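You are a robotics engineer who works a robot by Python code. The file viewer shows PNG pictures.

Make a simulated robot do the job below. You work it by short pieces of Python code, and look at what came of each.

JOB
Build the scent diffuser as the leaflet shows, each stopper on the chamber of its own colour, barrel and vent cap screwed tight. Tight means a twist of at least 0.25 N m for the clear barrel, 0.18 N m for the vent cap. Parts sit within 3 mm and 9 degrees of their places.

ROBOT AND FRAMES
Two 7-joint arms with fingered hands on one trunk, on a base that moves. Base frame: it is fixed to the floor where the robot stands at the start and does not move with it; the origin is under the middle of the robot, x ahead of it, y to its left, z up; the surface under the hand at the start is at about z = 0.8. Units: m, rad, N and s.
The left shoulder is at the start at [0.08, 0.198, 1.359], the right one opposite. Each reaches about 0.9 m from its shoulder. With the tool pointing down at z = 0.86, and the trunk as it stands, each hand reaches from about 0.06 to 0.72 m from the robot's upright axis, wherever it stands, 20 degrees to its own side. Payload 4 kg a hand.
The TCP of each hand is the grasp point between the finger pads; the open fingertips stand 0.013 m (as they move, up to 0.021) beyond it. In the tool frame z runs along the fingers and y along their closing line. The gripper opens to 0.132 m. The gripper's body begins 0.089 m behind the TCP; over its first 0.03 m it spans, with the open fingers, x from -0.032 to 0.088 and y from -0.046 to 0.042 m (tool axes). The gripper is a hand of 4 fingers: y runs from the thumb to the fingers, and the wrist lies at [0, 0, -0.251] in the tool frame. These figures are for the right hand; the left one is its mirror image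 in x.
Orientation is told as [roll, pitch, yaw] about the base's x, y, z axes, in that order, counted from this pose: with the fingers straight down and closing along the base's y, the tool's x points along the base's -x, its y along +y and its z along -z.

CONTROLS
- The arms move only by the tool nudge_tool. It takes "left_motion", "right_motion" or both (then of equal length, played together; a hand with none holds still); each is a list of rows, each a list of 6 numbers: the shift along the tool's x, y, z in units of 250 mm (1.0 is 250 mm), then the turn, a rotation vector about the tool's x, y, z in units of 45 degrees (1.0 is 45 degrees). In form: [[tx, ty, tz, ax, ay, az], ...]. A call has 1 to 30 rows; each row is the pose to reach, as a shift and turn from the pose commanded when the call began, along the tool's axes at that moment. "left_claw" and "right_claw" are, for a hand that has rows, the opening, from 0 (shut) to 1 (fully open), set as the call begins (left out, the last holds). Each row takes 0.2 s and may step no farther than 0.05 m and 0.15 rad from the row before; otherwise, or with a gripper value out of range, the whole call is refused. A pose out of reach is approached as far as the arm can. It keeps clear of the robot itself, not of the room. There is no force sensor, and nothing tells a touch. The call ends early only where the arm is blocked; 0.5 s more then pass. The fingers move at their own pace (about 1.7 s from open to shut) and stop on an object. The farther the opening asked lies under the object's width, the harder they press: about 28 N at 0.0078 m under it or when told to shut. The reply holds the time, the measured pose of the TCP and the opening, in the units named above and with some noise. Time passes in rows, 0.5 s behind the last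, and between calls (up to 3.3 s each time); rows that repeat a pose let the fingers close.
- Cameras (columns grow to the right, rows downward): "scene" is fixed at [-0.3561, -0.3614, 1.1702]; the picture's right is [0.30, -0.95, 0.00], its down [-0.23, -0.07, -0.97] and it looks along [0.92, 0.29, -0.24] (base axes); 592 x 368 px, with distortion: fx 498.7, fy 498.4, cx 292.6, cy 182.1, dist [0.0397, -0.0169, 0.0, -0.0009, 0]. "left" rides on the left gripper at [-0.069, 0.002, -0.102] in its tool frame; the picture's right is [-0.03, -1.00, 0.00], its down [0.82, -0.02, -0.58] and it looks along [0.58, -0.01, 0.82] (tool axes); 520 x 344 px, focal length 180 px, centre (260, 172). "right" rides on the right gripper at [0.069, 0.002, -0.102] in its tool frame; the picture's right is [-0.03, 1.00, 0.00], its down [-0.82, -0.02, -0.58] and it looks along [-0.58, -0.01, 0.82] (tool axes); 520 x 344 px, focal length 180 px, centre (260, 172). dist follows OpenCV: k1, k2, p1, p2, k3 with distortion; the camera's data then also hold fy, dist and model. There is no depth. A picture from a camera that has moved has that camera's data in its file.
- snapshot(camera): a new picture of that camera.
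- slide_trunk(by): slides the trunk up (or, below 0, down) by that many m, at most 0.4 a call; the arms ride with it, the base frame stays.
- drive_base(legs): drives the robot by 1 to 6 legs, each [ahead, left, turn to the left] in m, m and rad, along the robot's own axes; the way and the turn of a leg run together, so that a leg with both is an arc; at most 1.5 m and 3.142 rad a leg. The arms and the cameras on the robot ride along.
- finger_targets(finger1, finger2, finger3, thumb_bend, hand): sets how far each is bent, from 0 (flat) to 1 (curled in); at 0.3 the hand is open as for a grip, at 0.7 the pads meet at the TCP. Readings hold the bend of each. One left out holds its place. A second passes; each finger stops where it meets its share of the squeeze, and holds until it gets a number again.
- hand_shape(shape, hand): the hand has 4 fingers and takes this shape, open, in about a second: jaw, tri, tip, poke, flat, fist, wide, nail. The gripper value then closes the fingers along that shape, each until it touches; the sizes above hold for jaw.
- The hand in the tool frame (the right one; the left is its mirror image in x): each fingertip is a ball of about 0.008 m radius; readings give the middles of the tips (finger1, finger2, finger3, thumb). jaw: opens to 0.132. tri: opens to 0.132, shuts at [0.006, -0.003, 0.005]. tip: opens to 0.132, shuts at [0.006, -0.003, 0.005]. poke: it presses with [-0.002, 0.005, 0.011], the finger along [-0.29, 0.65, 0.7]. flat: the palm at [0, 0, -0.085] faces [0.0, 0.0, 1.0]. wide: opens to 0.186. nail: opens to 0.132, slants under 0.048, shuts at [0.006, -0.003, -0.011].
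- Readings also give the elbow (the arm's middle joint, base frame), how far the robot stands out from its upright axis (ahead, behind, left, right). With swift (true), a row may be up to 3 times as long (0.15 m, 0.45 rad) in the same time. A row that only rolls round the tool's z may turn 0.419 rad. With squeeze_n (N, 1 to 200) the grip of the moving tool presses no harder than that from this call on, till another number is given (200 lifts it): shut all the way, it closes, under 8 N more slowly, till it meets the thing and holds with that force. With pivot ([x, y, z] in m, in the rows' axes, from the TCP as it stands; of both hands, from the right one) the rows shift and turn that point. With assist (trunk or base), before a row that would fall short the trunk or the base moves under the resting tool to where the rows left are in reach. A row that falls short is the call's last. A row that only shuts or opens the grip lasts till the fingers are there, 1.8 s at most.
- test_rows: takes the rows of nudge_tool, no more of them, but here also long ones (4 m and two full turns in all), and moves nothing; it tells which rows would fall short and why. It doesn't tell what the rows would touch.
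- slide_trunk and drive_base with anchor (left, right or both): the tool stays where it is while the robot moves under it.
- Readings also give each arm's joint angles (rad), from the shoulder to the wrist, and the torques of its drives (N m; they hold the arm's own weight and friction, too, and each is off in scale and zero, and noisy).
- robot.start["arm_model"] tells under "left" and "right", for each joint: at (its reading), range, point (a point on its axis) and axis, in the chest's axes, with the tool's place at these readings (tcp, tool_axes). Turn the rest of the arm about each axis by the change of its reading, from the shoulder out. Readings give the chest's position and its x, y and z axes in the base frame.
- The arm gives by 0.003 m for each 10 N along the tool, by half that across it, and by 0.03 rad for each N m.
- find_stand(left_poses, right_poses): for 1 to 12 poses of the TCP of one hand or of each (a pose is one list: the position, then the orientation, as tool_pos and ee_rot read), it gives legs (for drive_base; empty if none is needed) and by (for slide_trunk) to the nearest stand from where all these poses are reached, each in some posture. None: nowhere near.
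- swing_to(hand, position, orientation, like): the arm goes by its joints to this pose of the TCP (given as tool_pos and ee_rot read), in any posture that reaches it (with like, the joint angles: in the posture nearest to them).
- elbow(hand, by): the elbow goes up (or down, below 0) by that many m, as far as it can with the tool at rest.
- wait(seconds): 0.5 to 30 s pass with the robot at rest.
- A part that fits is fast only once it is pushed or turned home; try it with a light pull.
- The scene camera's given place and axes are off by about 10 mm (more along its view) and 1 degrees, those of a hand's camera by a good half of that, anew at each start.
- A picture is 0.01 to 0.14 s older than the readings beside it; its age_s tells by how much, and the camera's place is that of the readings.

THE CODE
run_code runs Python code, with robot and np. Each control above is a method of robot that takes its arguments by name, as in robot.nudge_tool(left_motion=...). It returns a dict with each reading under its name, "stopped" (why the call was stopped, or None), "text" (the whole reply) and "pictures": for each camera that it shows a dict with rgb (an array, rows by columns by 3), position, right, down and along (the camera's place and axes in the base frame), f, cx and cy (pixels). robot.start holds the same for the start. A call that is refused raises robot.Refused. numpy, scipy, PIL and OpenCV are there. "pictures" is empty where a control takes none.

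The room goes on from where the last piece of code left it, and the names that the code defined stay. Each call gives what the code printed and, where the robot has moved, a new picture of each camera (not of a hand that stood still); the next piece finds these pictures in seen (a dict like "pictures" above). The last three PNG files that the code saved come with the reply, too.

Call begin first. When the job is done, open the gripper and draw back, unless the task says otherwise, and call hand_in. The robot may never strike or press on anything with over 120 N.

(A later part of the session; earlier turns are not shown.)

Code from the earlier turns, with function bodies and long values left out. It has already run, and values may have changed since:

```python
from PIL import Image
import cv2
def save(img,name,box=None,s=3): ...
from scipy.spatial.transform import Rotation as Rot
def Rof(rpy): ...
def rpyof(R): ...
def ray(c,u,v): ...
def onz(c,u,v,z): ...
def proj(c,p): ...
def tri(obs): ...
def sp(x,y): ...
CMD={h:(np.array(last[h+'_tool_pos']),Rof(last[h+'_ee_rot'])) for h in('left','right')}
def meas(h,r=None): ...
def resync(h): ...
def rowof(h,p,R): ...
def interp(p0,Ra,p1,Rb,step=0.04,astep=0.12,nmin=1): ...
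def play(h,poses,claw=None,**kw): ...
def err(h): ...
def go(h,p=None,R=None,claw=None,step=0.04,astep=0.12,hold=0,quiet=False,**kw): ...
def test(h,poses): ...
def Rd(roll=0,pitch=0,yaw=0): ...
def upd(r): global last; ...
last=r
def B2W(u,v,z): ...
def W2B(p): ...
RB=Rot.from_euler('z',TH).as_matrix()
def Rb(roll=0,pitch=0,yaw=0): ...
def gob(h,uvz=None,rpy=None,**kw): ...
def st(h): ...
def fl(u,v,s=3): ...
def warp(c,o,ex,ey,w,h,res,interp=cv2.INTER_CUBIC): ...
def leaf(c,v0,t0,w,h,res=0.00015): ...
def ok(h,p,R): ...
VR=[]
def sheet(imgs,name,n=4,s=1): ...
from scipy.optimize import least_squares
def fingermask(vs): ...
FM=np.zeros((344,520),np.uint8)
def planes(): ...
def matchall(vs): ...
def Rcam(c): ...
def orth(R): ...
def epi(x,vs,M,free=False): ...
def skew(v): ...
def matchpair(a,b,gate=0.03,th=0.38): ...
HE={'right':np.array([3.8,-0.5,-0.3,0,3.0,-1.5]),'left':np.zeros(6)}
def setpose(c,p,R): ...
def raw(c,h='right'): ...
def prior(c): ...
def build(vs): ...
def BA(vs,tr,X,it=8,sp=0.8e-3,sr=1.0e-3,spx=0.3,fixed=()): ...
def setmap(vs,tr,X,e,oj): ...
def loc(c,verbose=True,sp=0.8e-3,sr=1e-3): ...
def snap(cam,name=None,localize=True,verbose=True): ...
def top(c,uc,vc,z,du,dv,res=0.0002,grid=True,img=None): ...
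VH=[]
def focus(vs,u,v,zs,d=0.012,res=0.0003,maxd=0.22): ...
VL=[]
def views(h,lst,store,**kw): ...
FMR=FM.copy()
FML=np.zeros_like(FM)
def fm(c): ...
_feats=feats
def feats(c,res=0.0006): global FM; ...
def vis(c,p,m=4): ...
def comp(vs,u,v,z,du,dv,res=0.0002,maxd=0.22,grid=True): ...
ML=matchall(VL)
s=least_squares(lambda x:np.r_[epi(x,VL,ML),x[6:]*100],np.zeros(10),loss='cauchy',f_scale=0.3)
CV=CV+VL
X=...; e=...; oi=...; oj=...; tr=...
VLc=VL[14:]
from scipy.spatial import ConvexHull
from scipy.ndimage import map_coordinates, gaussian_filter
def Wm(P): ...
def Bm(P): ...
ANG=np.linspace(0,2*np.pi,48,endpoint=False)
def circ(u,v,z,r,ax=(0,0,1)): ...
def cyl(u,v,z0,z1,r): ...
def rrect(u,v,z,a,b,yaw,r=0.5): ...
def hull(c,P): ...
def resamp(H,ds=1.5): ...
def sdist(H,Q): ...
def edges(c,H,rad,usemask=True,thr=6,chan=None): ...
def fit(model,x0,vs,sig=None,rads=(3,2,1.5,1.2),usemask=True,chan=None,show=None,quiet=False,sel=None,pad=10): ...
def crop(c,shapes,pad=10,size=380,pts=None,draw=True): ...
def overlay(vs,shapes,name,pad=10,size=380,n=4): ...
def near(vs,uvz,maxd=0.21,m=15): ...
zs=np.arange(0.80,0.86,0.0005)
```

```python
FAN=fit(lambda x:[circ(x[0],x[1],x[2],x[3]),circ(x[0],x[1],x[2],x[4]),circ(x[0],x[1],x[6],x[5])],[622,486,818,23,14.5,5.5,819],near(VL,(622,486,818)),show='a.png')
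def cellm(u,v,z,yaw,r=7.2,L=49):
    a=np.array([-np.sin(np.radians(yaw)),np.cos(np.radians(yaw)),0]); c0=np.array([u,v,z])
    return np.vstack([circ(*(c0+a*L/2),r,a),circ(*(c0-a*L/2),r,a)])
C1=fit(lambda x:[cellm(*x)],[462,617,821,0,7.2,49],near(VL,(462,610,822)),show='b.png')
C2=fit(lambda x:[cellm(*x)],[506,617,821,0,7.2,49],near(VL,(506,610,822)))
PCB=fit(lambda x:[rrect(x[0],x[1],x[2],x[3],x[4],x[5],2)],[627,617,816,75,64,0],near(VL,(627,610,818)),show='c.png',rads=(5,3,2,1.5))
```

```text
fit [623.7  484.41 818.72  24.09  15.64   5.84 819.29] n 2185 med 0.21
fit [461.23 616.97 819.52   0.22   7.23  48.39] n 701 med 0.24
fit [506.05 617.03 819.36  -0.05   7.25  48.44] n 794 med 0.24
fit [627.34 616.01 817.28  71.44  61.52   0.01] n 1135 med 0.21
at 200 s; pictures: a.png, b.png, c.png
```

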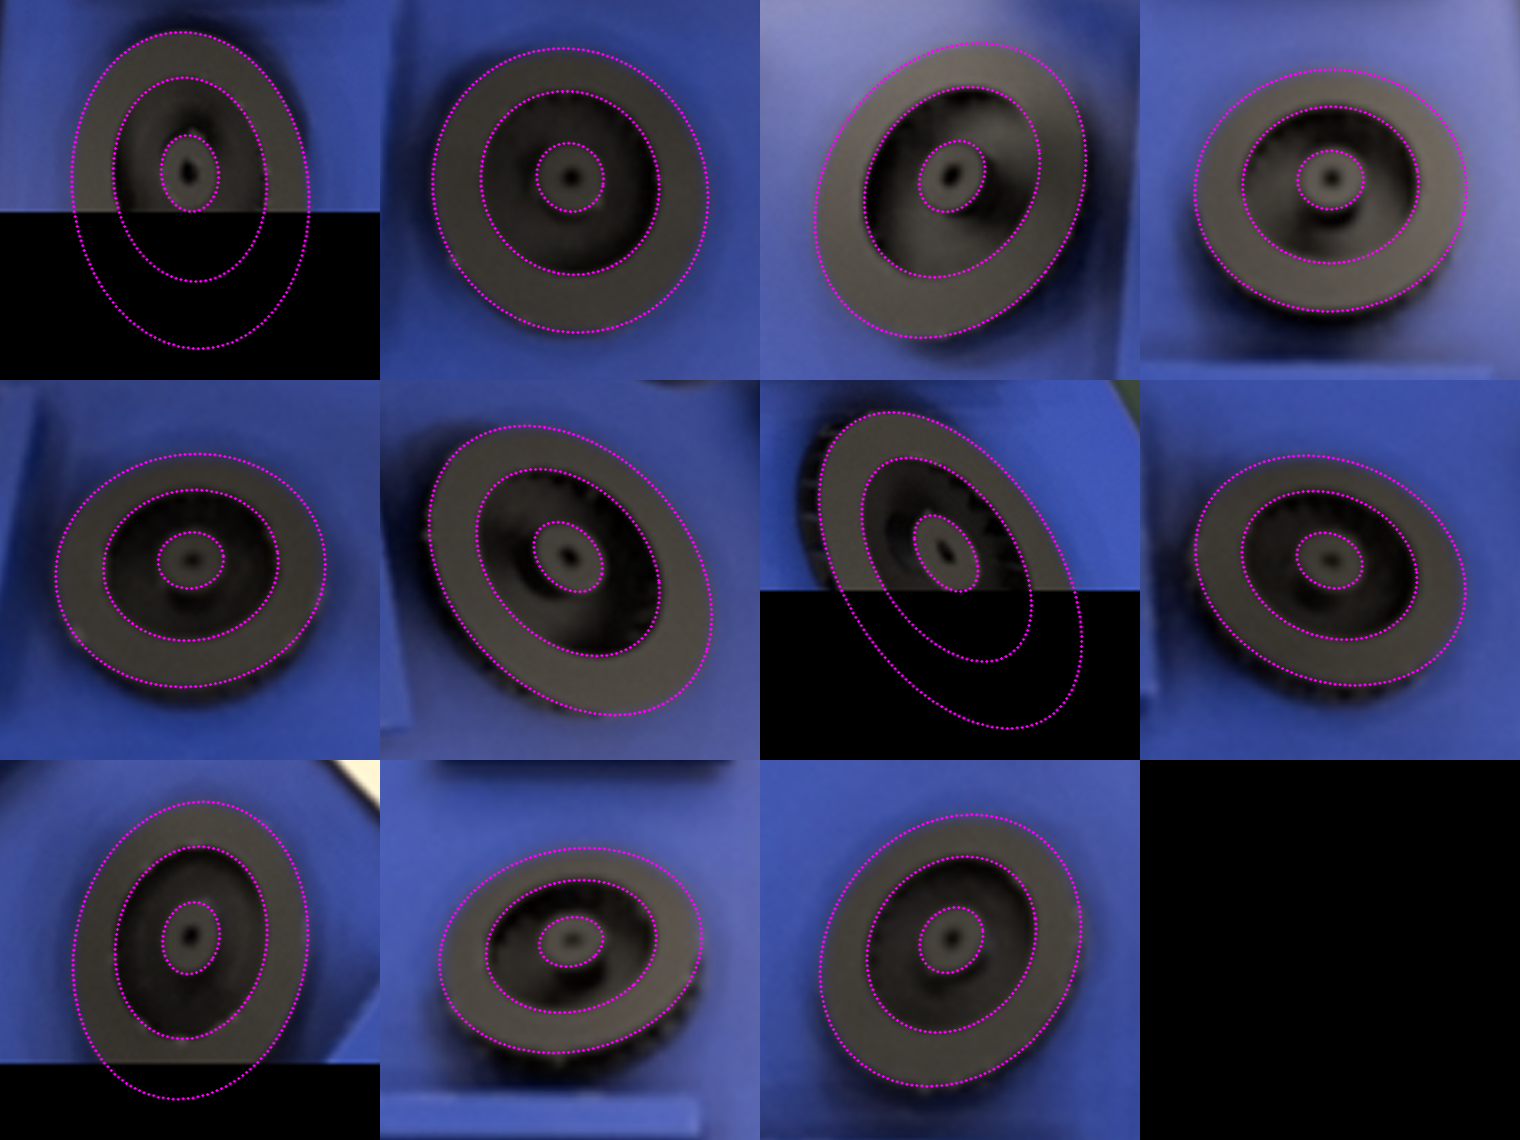

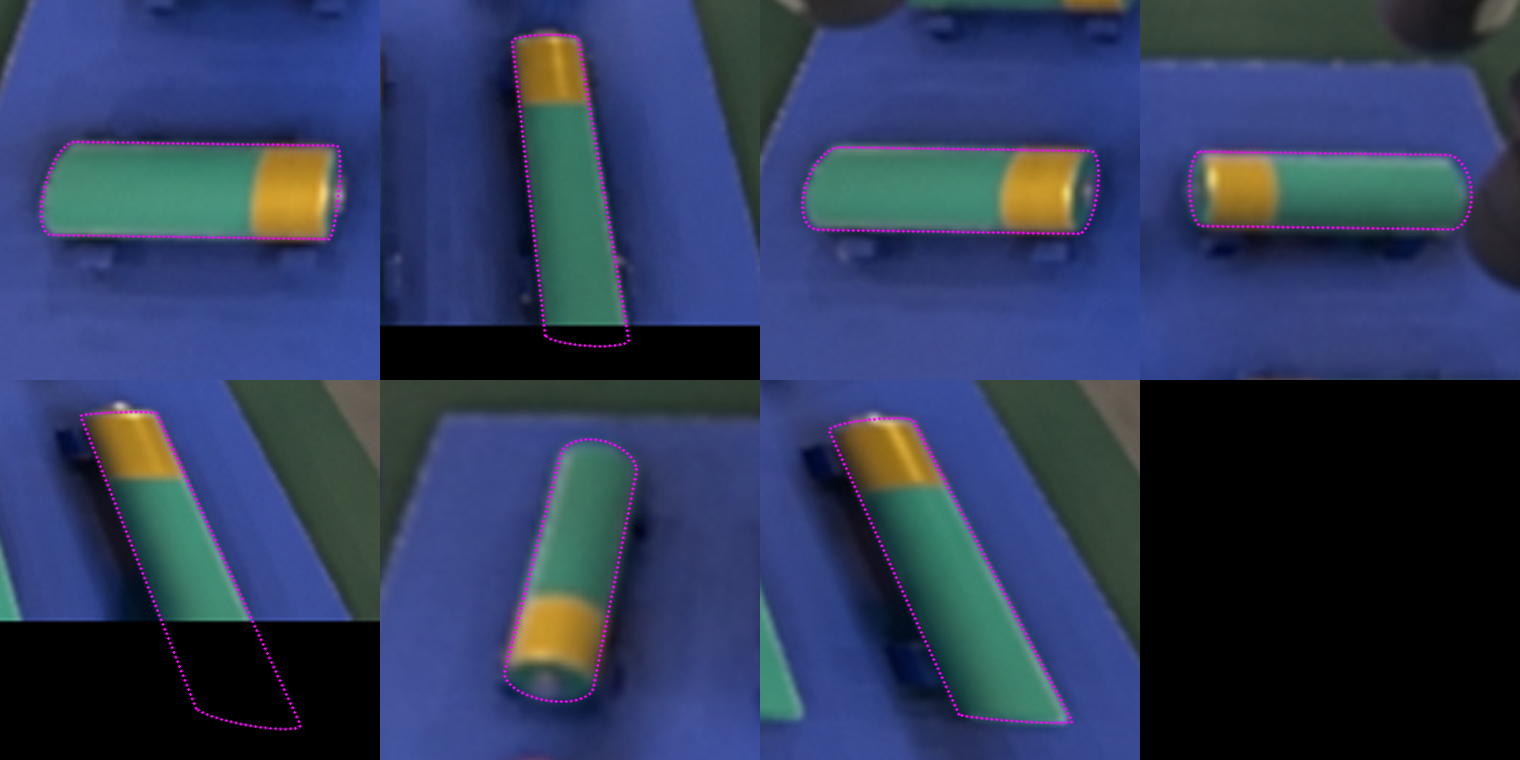

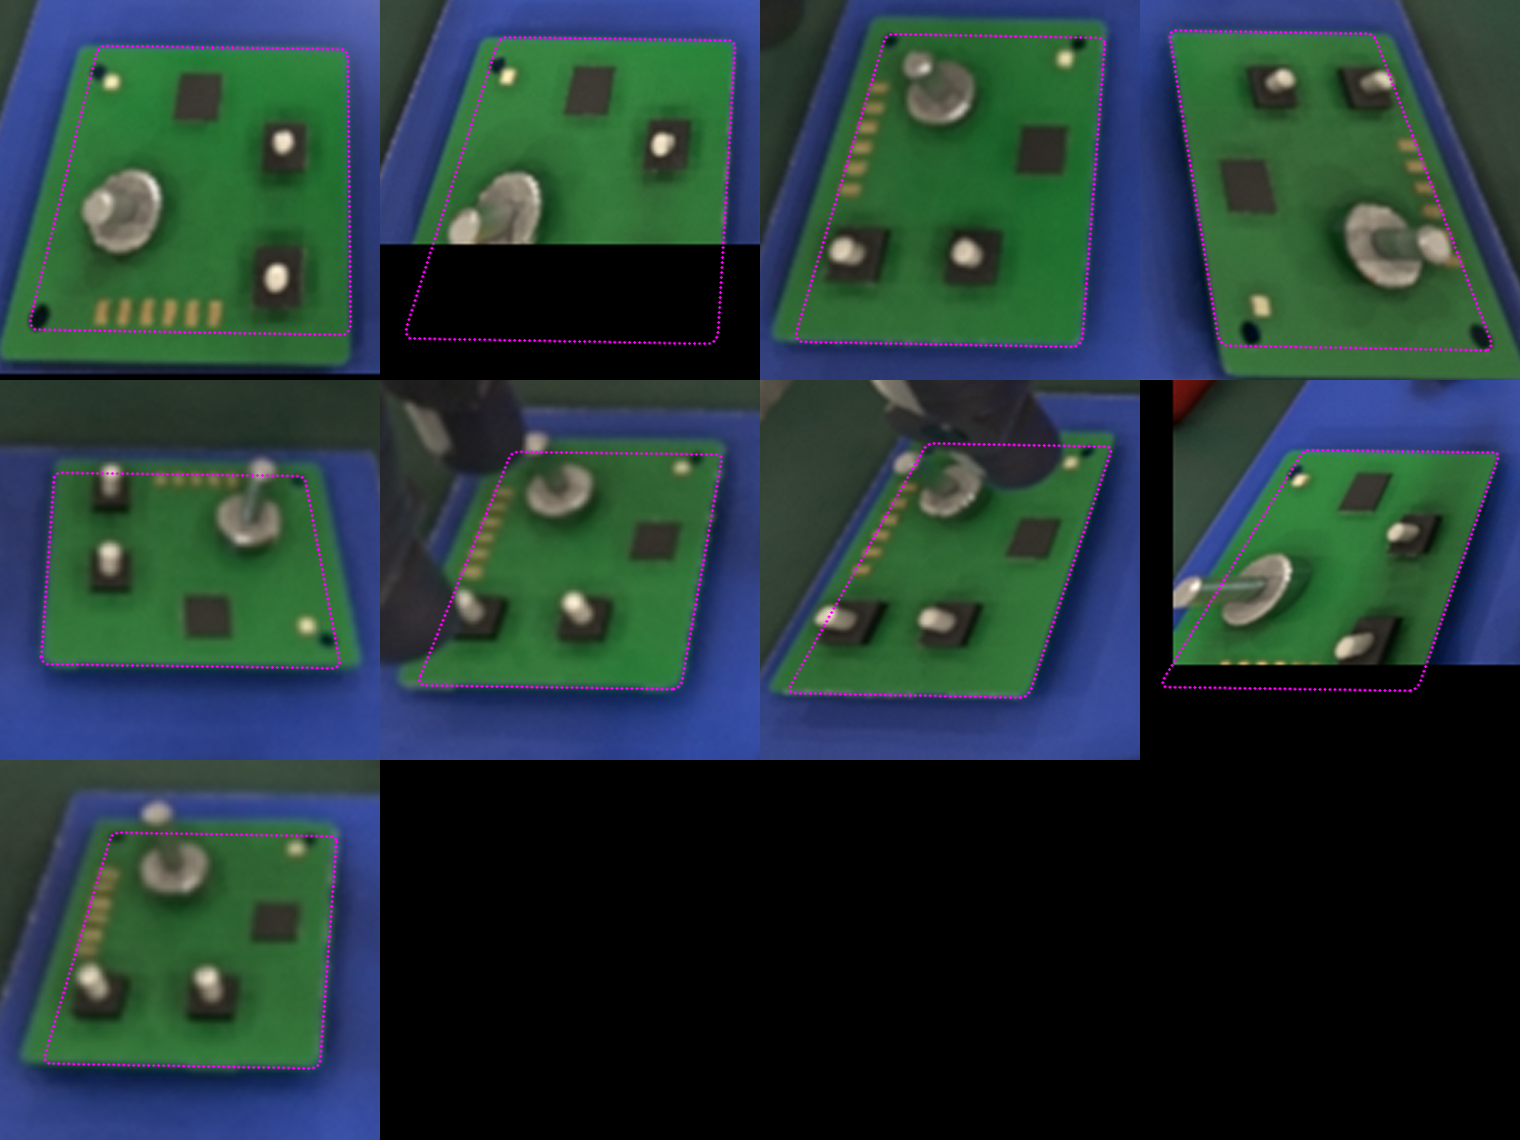

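```python
PCB=fit(lambda x:[rrect(x[0],x[1],x[2],x[3],x[4],x[5],2),circ(x[6],x[7],x[2],x[10]),circ(x[8],x[9],x[2],x[10])],[629.5,618.5,817.3,76,66,0,659,593,659,644,2],near(VL,(627,610,818)),show='a.png',rads=(3,2,1.5))
def rot2(du,dv,yaw):
    y=np.radians(yaw); return du*np.cos(y)-dv*np.sin(y),du*np.sin(y)+dv*np.cos(y)
COV=fit(lambda x:[rrect(x[0],x[1],x[2],x[3],x[4],x[5],5),circ(x[6],x[7],x[2],x[8]),circ(x[9],x[10],x[2],x[8]),circ(x[11],x[12],x[2],x[13]),circ(x[14],x[15],x[2],x[16])],[534,487,816,86,152,2.5,557,458.5,6.5,558,434,523.5,443.5,4.5,510,471,3],near(VL,(534,487,816)),show='b.png',rads=(4,3,2,1.5))
ims=[]
for n,(u,v,z0,z1,r) in dict(knob=(553,603,809,824,12),green=(556,638,809,828,5.5),orange=(463,568,809,828,5.5),led=(461,420,815,830,6)).items():
    vs=near(VL,(u,v,820),0.25)
    x=fit(lambda x:[cyl(*x)],[u,v,z0,z1,r],vs,rads=(4,3,2,1.5)); print(n,x)
    ims+=[crop(c,[cyl(*x)],size=300) for c in vs[::2][:6]]
    ims+=[np.zeros_like(ims[0])]*(-len(ims)%6)
sheet(ims,'c.png',6)
```

```text
fit [629.93 618.61 817.43  76.63  66.73  -0.07 660.96 592.64 660.92 644.72   1.99] n 1862 med 0.2
fit [534.67 484.79 816.19  88.78 156.74   2.72 557.84 454.92   6.28 559.03 429.01 522.67 439.27   4.08 510.08 471.     0.52] n 5273 med 0.2
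fit [553.85 603.67 808.44 821.84  11.77] n 847 med 0.26
knob [553.8455 603.6686 808.4429 821.8403  11.7726]
fit [555.4  634.75 808.6  827.02   5.8 ] n 363 med 0.31
green [555.3956 634.7475 808.5983 827.0195   5.7971]
fit [464.58 567.43 809.09 826.85   6.02] n 524 med 0.25
orange [464.5776 567.4288 809.0881 826.8488   6.0157]
fit [460.63 416.62 807.39 827.08   6.1 ] n 313 med 0.39
led [460.6293 416.6233 807.3917 827.0771   6.0961]
at 200 s; pictures: a.png, b.png, c.png
```

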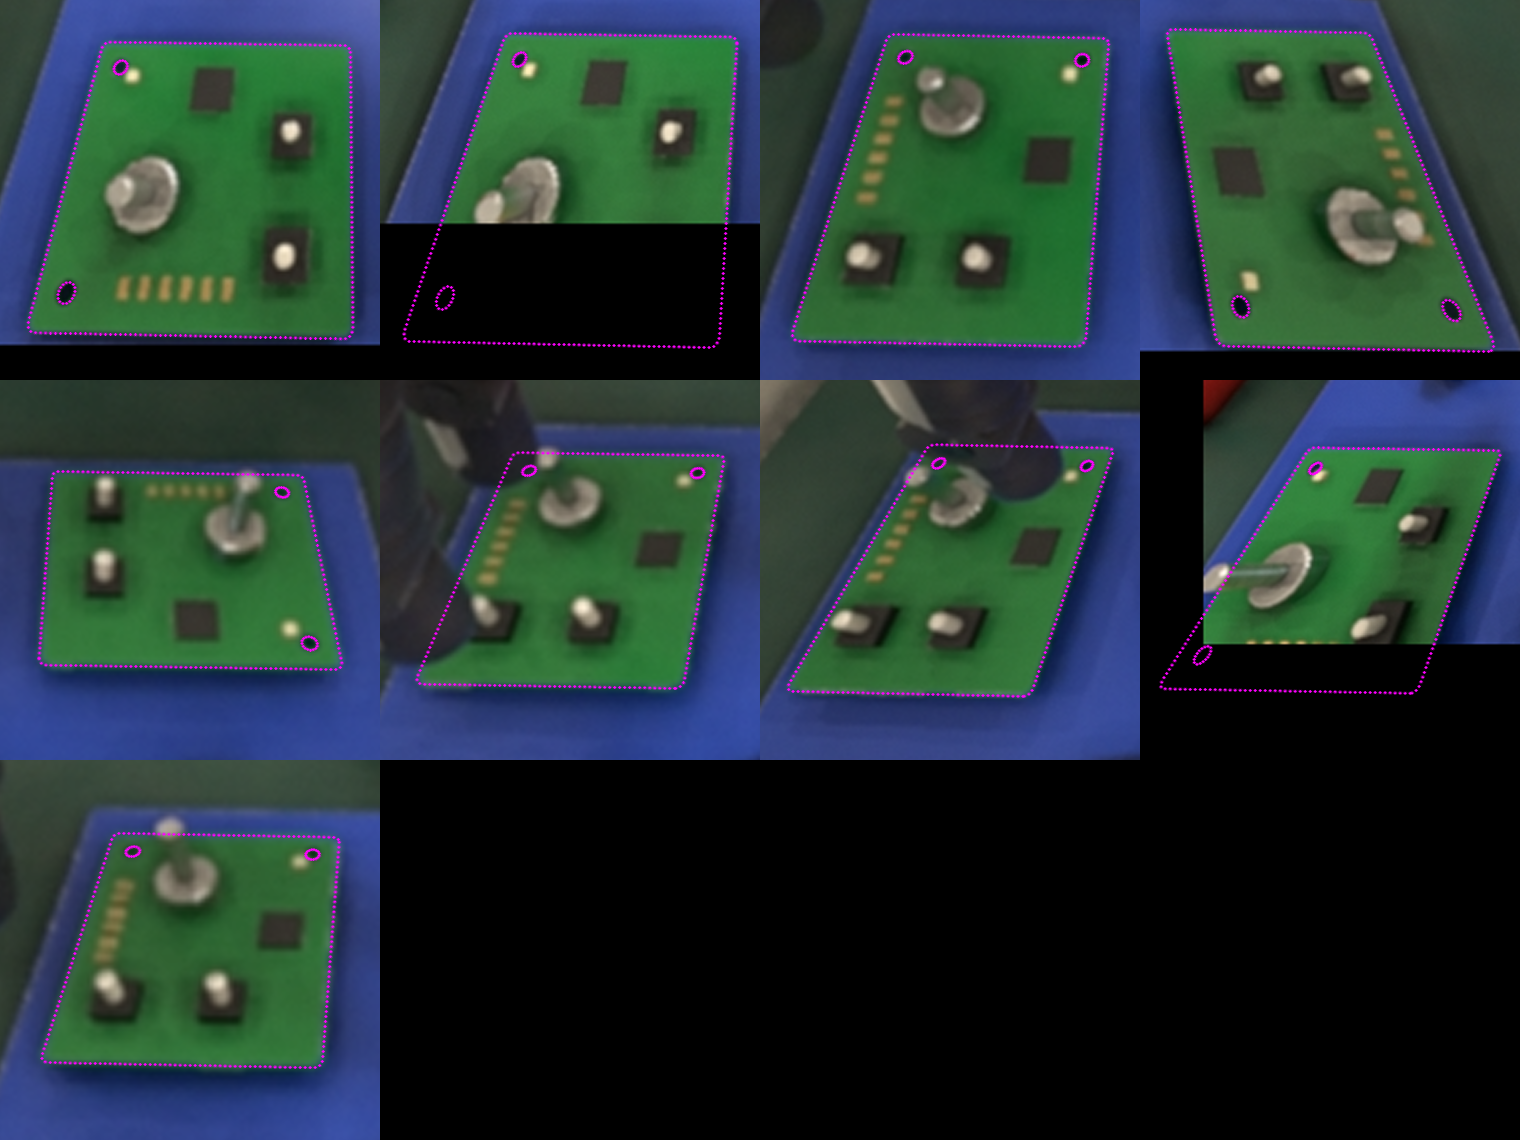

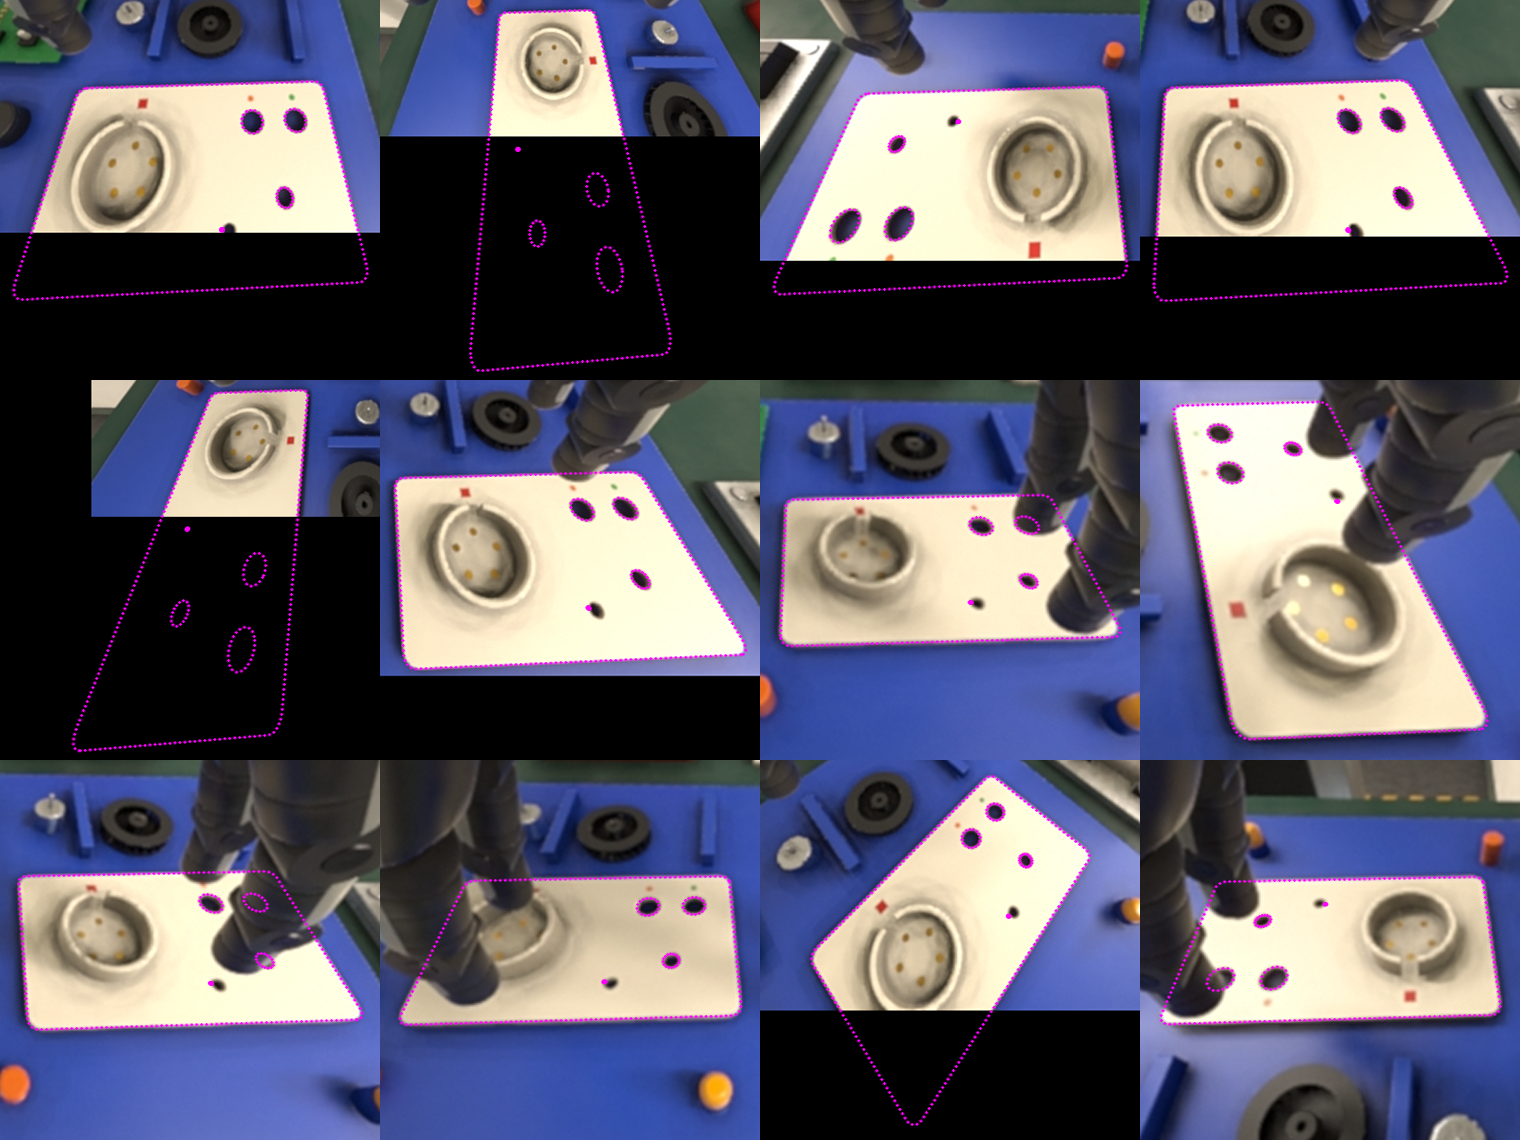

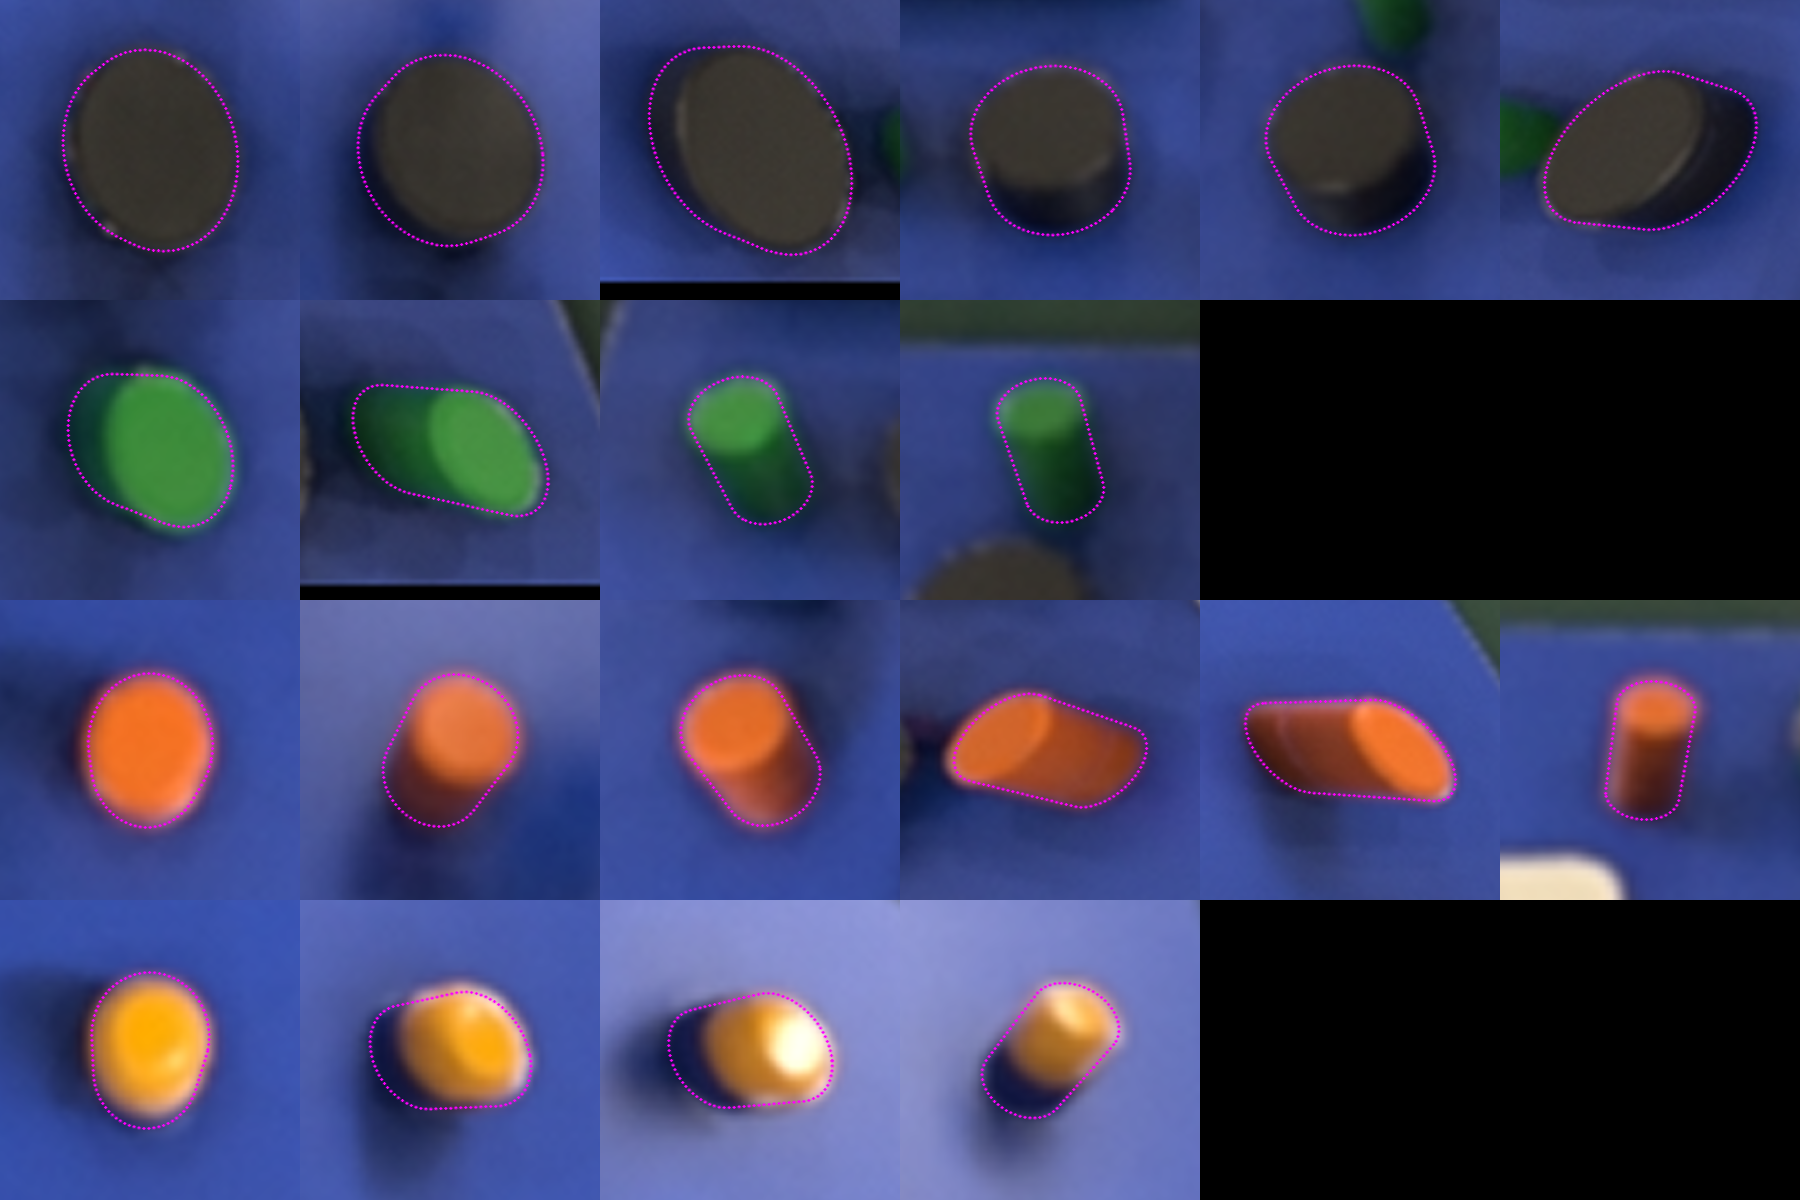

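```python
NOM={}
for h in('left','right'):
    cs=[c for c in CV if c['hand']==h]
    NOM[h]=(np.mean([c['tcp'][1].T@(c['raw'][0]-c['tcp'][0]) for c in cs],0),orth(np.mean([c['tcp'][1].T@c['raw'][1] for c in cs],0)))
def camtool(h):
    p,R=NOM[h]; x=HE[h]*1e-3; return p+R@x[:3],R@Rot.from_rotvec(x[3:]).as_matrix()
print(camtool('left'),camtool('right'))
def toolof(c):
    p,R=camtool(c['hand']); Rt=Rcam(c)@R.T; return c['position']-Rt@p,Rt
for i,c in enumerate(CV):
    if (oi==i).sum()<40 or i in(17,18,19,20): continue
    p,R=toolof(c); print(i,c['hand'],np.round(Bm(p)),'true-cmd',np.round(Bm(p-c['cmd'][0]),1),np.round(np.degrees(RB.T@Rot.from_matrix(R@c['cmd'][1].T).as_rotvec()),2),'true-read',np.round(Bm(p-c['tcp'][0]),1))
SPH=np.array([[np.cos(a)*np.cos(b),np.sin(a)*np.cos(b),np.sin(b)] for a in ANG[::2] for b in np.linspace(-1.45,1.45,12)])
def t2b(c,P):  # tool mm -> bench mm
    p,R=toolof(c); return Bm(p+(np.asarray(P,float)*1e-3)@R.T)
ims=[]
for c in (VL[13],VL[3],VH[8],VR[2]):
    for t in [(18,74,5),(-18,74,5),(-18,-74,5),(18,-74,5)]:
        ims.append(crop(c,[t2b(c,np.array(t)+8*SPH)],size=330))
sheet(ims,'a.png',4)
```

```text
(array([-0.0674, -0.0017, -0.0929]), array([[-0.0132,  0.8203,  0.5718],
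       [-0.9999, -0.0148, -0.0018],
       [ 0.007 , -0.5717,  0.8204]])) (array([ 0.0694,  0.0069, -0.1018]), array([[-0.0224, -0.8155, -0.5783],
       [ 0.9997, -0.0194, -0.0115],
       [-0.0018, -0.5784,  0.8157]]))
0 right [557. 237. 941.] true-cmd [-2.6 -2.7  1. ] [ 0.03 -0.05  0.09] true-read [-0.7  0.6 -0.2]
1 right [538. 219. 919.] true-cmd [-2.3 -1.4 -0.8] [0.19 0.07 0.11] true-read [-0.3  1.1  0.4]
2 right [558. 238. 941.] true-cmd [-1.6 -1.5  1.1] [-0.   -0.27 -0.12] true-read [ 1.1  0.3 -0.5]
3 right [538. 199. 949.] true-cmd [-2.2 -0.9 -0.6] [ 0.19 -0.25 -0.06] true-read [-0.2  0.6 -0.3]
4 right [558. 219. 950.] true-cmd [-1.9 -1.4 -0.4] [0.16 0.04 0.02] true-read [-1.3  0.4  0.2]
5 right [557. 159. 970.] true-cmd [-2.6 -1.4  0.4] [ 0.04  0.1  -0.25] true-read [-1.2 -0.4 -0. ]
6 right [558. 219. 960.] true-cmd [-2.  -0.8  0.3] [-0.01 -0.06 -0.42] true-read [0.  0.  0.5]
7 right [548. 249. 940.] true-cmd [-2.3 -0.7 -0.4] [ 0.15 -0.01 -0.17] true-read [-0.8  0.7  0. ]
8 right [539. 269. 941.] true-cmd [-0.9 -1.   0.9] [ 0.32 -0.11 -0.05] true-read [0.7 0.1 0.2]
9 right [518. 249. 941.] true-cmd [-1.5 -1.4  0.6] [-0.08 -0.13 -0.12] true-read [0.1 0.9 0.4]
10 right [497. 219. 940.] true-cmd [-2.9 -0.8 -0.1] [-0.02  0.1  -0.18] true-read [-0.9 -0.  -0.4]
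11 right [518. 148. 970.] true-cmd [-2.  -2.1  0.2] [ 0.12 -0.06  0.01] true-read [ 0.6 -0.2  0.3]
12 right [547.  98. 980.] true-cmd [-3.1 -2.1  0.4] [ 0.07  0.09 -0.08] true-read [0.6 1.  0.5]
13 right [567.  48. 980.] true-cmd [-2.7 -2.1 -0.2] [-0.04 -0.16 -0.02] true-read [ 0.2  1.2 -0.5]
14 right [577.  17. 979.] true-cmd [-2.9 -3.1 -0.7] [ 0.28 -0.29  0.07] true-read [0.  1.  0.5]
15 right [517.  16. 979.] true-cmd [-3.1 -3.5 -0.5] [-0.01  0.16  0.04] true-read [ 0.3  0.4 -0.4]
16 right [576.  -4. 980.] true-cmd [-4.2 -3.7 -0.3] [ 0.22 -0.03 -0.05] true-read [ 0.   0.5 -1.2]
21 right [546. 258. 885.] true-cmd [-3.7 -2.1  0.2] [ 0.06 -0.03 -0.23] true-read [-1.1  0.2  0.2]
22 right [567. 278. 885.] true-cmd [-3.  -1.5  0.2] [ 0.13  0.09 -0.15] true-read [-0.1  0.4 -0.2]
23 right [547. 212. 882.] true-cmd [-3.3  1.7 -3. ] [ 0.14 -0.12 -0.21] true-read [-0.5 -0.2 -1.1]
24 right [528. 298. 884.] true-cmd [-1.6 -1.8 -0.8] [ 0.18 -0.11 -0.15] true-read [1.4 1.1 0.9]
25 right [528. 247. 884.] true-cmd [-2.5 -2.6 -0.7] [ 0.23 -0.2  -0.2 ] true-read [ 1.   0.9 -1.2]
27 right [527. 269. 901.] true-cmd [-3.2 -0.5  0.5] [ 0.06 -0.26  0.02] true-read [ 0.8  0.6 -0.3]
28 right [529. 249. 885.] true-cmd [-1.5 -1.3 -0.4] [-0.03 -0.01  0.1 ] true-read [-0.3  1.  -0.5]
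29 right [528. 238. 885.] true-cmd [-1.5 -1.5  0.3] [-0.09 -0.16 -0.07] true-read [-0.4  0.4 -0.3]
30 left [566. 498. 940.] true-cmd [-4.1 -2.  -0.3] [-0.14 -0.25  0.2 ] true-read [ 1.5 -1.2 -0.8]
31 left [577. 398. 931.] true-cmd [-2.8 -2.3  0.9] [-0.07 -0.18  0.2 ] true-read [ 0.  -0.4  0.1]
32 left [576. 301. 929.] true-cmd [-3.5  0.5 -0.6] [-0.08 -0.05  0.03] true-read [ 0.5  1.4 -0.3]
33 left [597. 320. 940.] true-cmd [-2.9  0.2 -0.4] [ 0.12 -0.24  0.19] true-read [ 1.2  1.  -0. ]
34 left [557. 328. 920.] true-cmd [-3.1 -1.9 -0.2] [ 0.08 -0.55  0.12] true-read [-0.7  0.2  1. ]
35 left [546. 359. 921.] true-cmd [-3.6 -0.7  0.6] [-0.07 -0.44 -0.03] true-read [ 0.5 -0.  -1.5]
37 left [547. 450. 921.] true-cmd [-3.4 -0.4  1. ] [-0.15 -0.19  0.08] true-read [0.4 0.2 0.1]
38 left [568. 448. 920.] true-cmd [-2.4 -1.6  0.3] [ 0.01 -0.07 -0.07] true-read [ 0.1 -1.1 -0.5]
41 left [557. 281. 922.] true-cmd [-3.4  1.4  1.6] [ 0.26 -0.2   0.03] true-read [ 0.6  0.1 -0.7]
42 left [558. 259. 920.] true-cmd [-1.9 -0.6 -0.1] [ 0.05 -0.06  0.25] true-read [ 0.2 -0.6 -0.1]
43 left [558. 250. 900.] true-cmd [-2.4  0.4 -0. ] [-0.01 -0.15  0.16] true-read [ 0.8 -0.3  0.5]
44 left [499. 419. 878.] true-cmd [-0.6 -0.9 -1.5] [ 0.02 -0.13  0.15] true-read [ 0.5  1.2 -0.1]
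at 200 s; pictures: a.png
```

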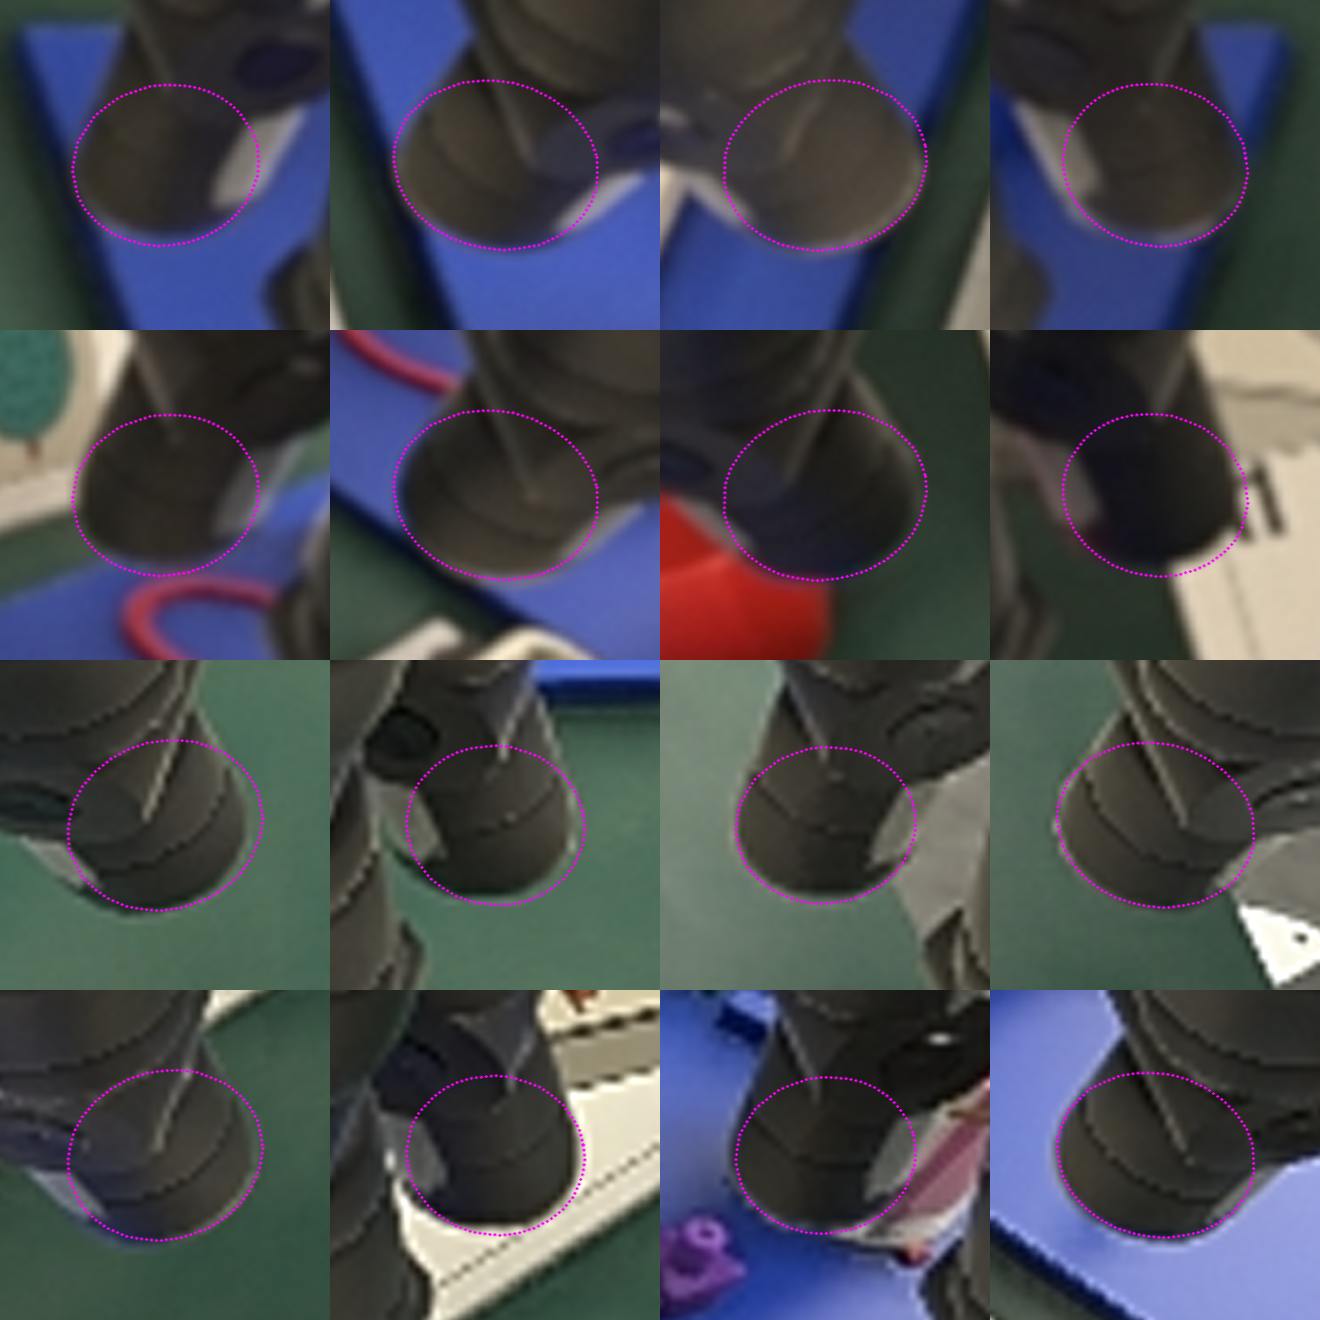

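```python
# fold the mean command offsets into my record of the commanded poses
CMD['left']=(CMD['left'][0]+Wm([-2.0,-0.5,0]),Rot.from_rotvec(RB@np.radians([0,-0.2,0.1])).as_matrix()@CMD['left'][1])
CMD['right']=(CMD['right'][0]+Wm([-2.3,-1.8,0]),Rot.from_rotvec(RB@np.radians([0.1,-0.08,-0.1])).as_matrix()@CMD['right'][1])
gob('left',(0.53,0.45,0.95),(0,0,270),quiet=True)
gob('left',(0.53,0.38,0.97),(0,0,270))
def fing(h,a=None,b=None,quiet=False,**kw):
    d=dict(kw)
    if a is not None: d.update(finger1=a,thumb_bend=a)
    if b is not None: d.update(finger2=b,finger3=b)
    r=upd(robot.finger_targets(hand=h,**d))
    if not quiet: print('bend',r[h+'_bend'],'w',r[h+'_grip_width'],np.round(np.array(r[h+'_fingertips'])*1e3,1).tolist())
    return r
fing('left',0.62,0.85)
p,R=B2W(0.53,0.20,0.93),Rb(0,-35,90)
if ok('right',p,R):
    go('right',p,R); c=snap('right','fp1'); save(c['rgb'][::-1,::-1],'a.png',None,3)
c=snap('left','fp1l'); save(c['rgb'][::-1,::-1],'b.png',None,2)
```

```text
left uvz [0.5268 0.3757 0.9728] rpy [  0.   -0.1 -90. ] w 0.132 err mm [-3.2 -4.3  2.8] deg [-0.1  0.  -0. ] q [-0.1  -0.3   0.98  1.39  1.83  2.88  1.94]
bend [0.56, 0.61, 0.61, 0.62] w 0.0404 [[-17.5, 29.6, 10.2], [18.2, 21.3, 9.7], [18.1, -21.3, 9.3], [-18.1, -25.6, 7.7]]
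NOT OK right hand would fall short: row 14 (row 14: joint 5 at its end (1 is at the shoulder); short by 0.011 m and 0.087 rad; another posture of the arm reaches the last pose; with assist the robot looks for a place from which the rows are in reach)
right fingertips
loc left n 33 inl 19 med 0.41 shift [-0.5 -2.4 -0.3] [0.9 0.1 0.6]
at 204 s; pictures: scene, left, b.png
```

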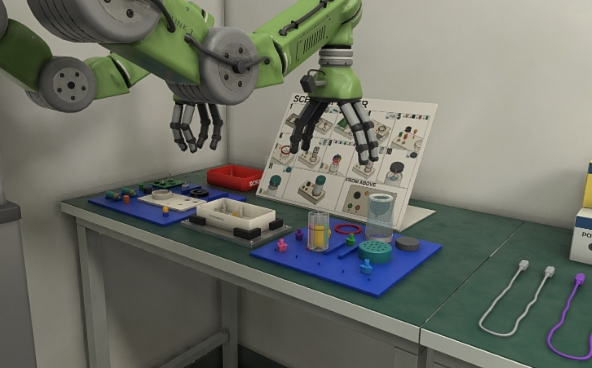

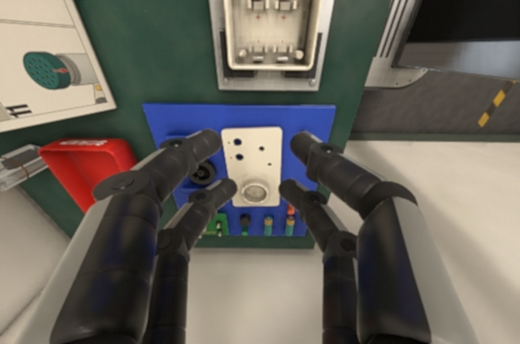

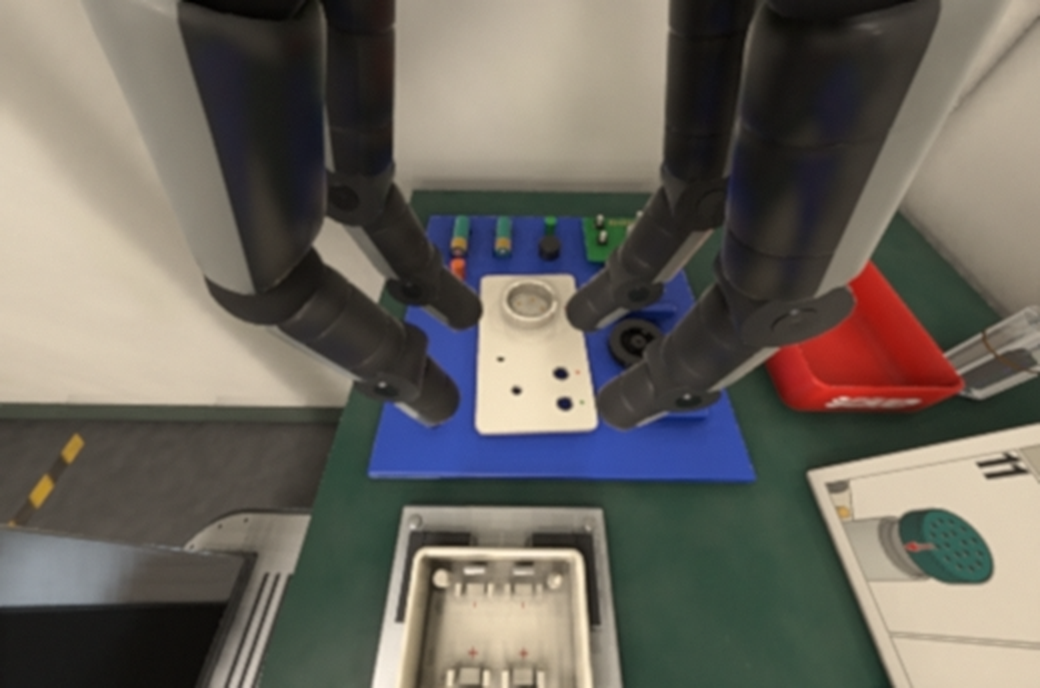

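```python
def tips(h): print('bend',last[h+'_bend'],'w',last[h+'_grip_width'],np.round(np.array(last[h+'_fingertips'])*1e3,1).tolist())
def wait(s=0.6): return upd(robot.wait(seconds=s))
wait(1.5); tips('left'); st('left')
for uvz,rpy in [((0.53,0.22,0.92),(0,-20,90)),((0.53,0.22,0.91),(0,0,90))]:
    if ok('right',B2W(*uvz),Rb(*rpy)):
        gob('right',(0.53,0.12,0.97),(0,0,60),quiet=True)
        gob('right',uvz,rpy); wait(); c=snap('right','fp1'); save(c['rgb'][::-1,::-1],'a.png',None,3); break
```

```text
bend [0.62, 0.72, 0.72, 0.62] w 0.0273 [[-18.2, 20.5, 4.7], [17.7, 5.2, 2.6], [17.4, -3.8, 3.1], [-17.6, -21.1, 5.6]]
left uvz [0.527  0.3761 0.9728] rpy [  0.   -0.1 -89.9] w 0.0273 err mm [-3.  -3.9  2.8] deg [-0.1 -0.   0.1] q [-0.1  -0.3   0.98  1.39  1.83  2.88  1.94]
right uvz [0.5289 0.2216 0.918 ] rpy [  0.1 -20.1  90.1] w 0.1308 err mm [-1.1  1.6 -2. ] deg [0.1 0.1 0.1] q [-0.3  -0.3   1.01  1.11  2.76  2.11 -0.37]
loc right n 40 inl 27 med 0.43 shift [ 0.1 -0.8 -0.4] [0.1 0.1 0.8]
at 210 s; pictures: scene, right, left, a.png
```

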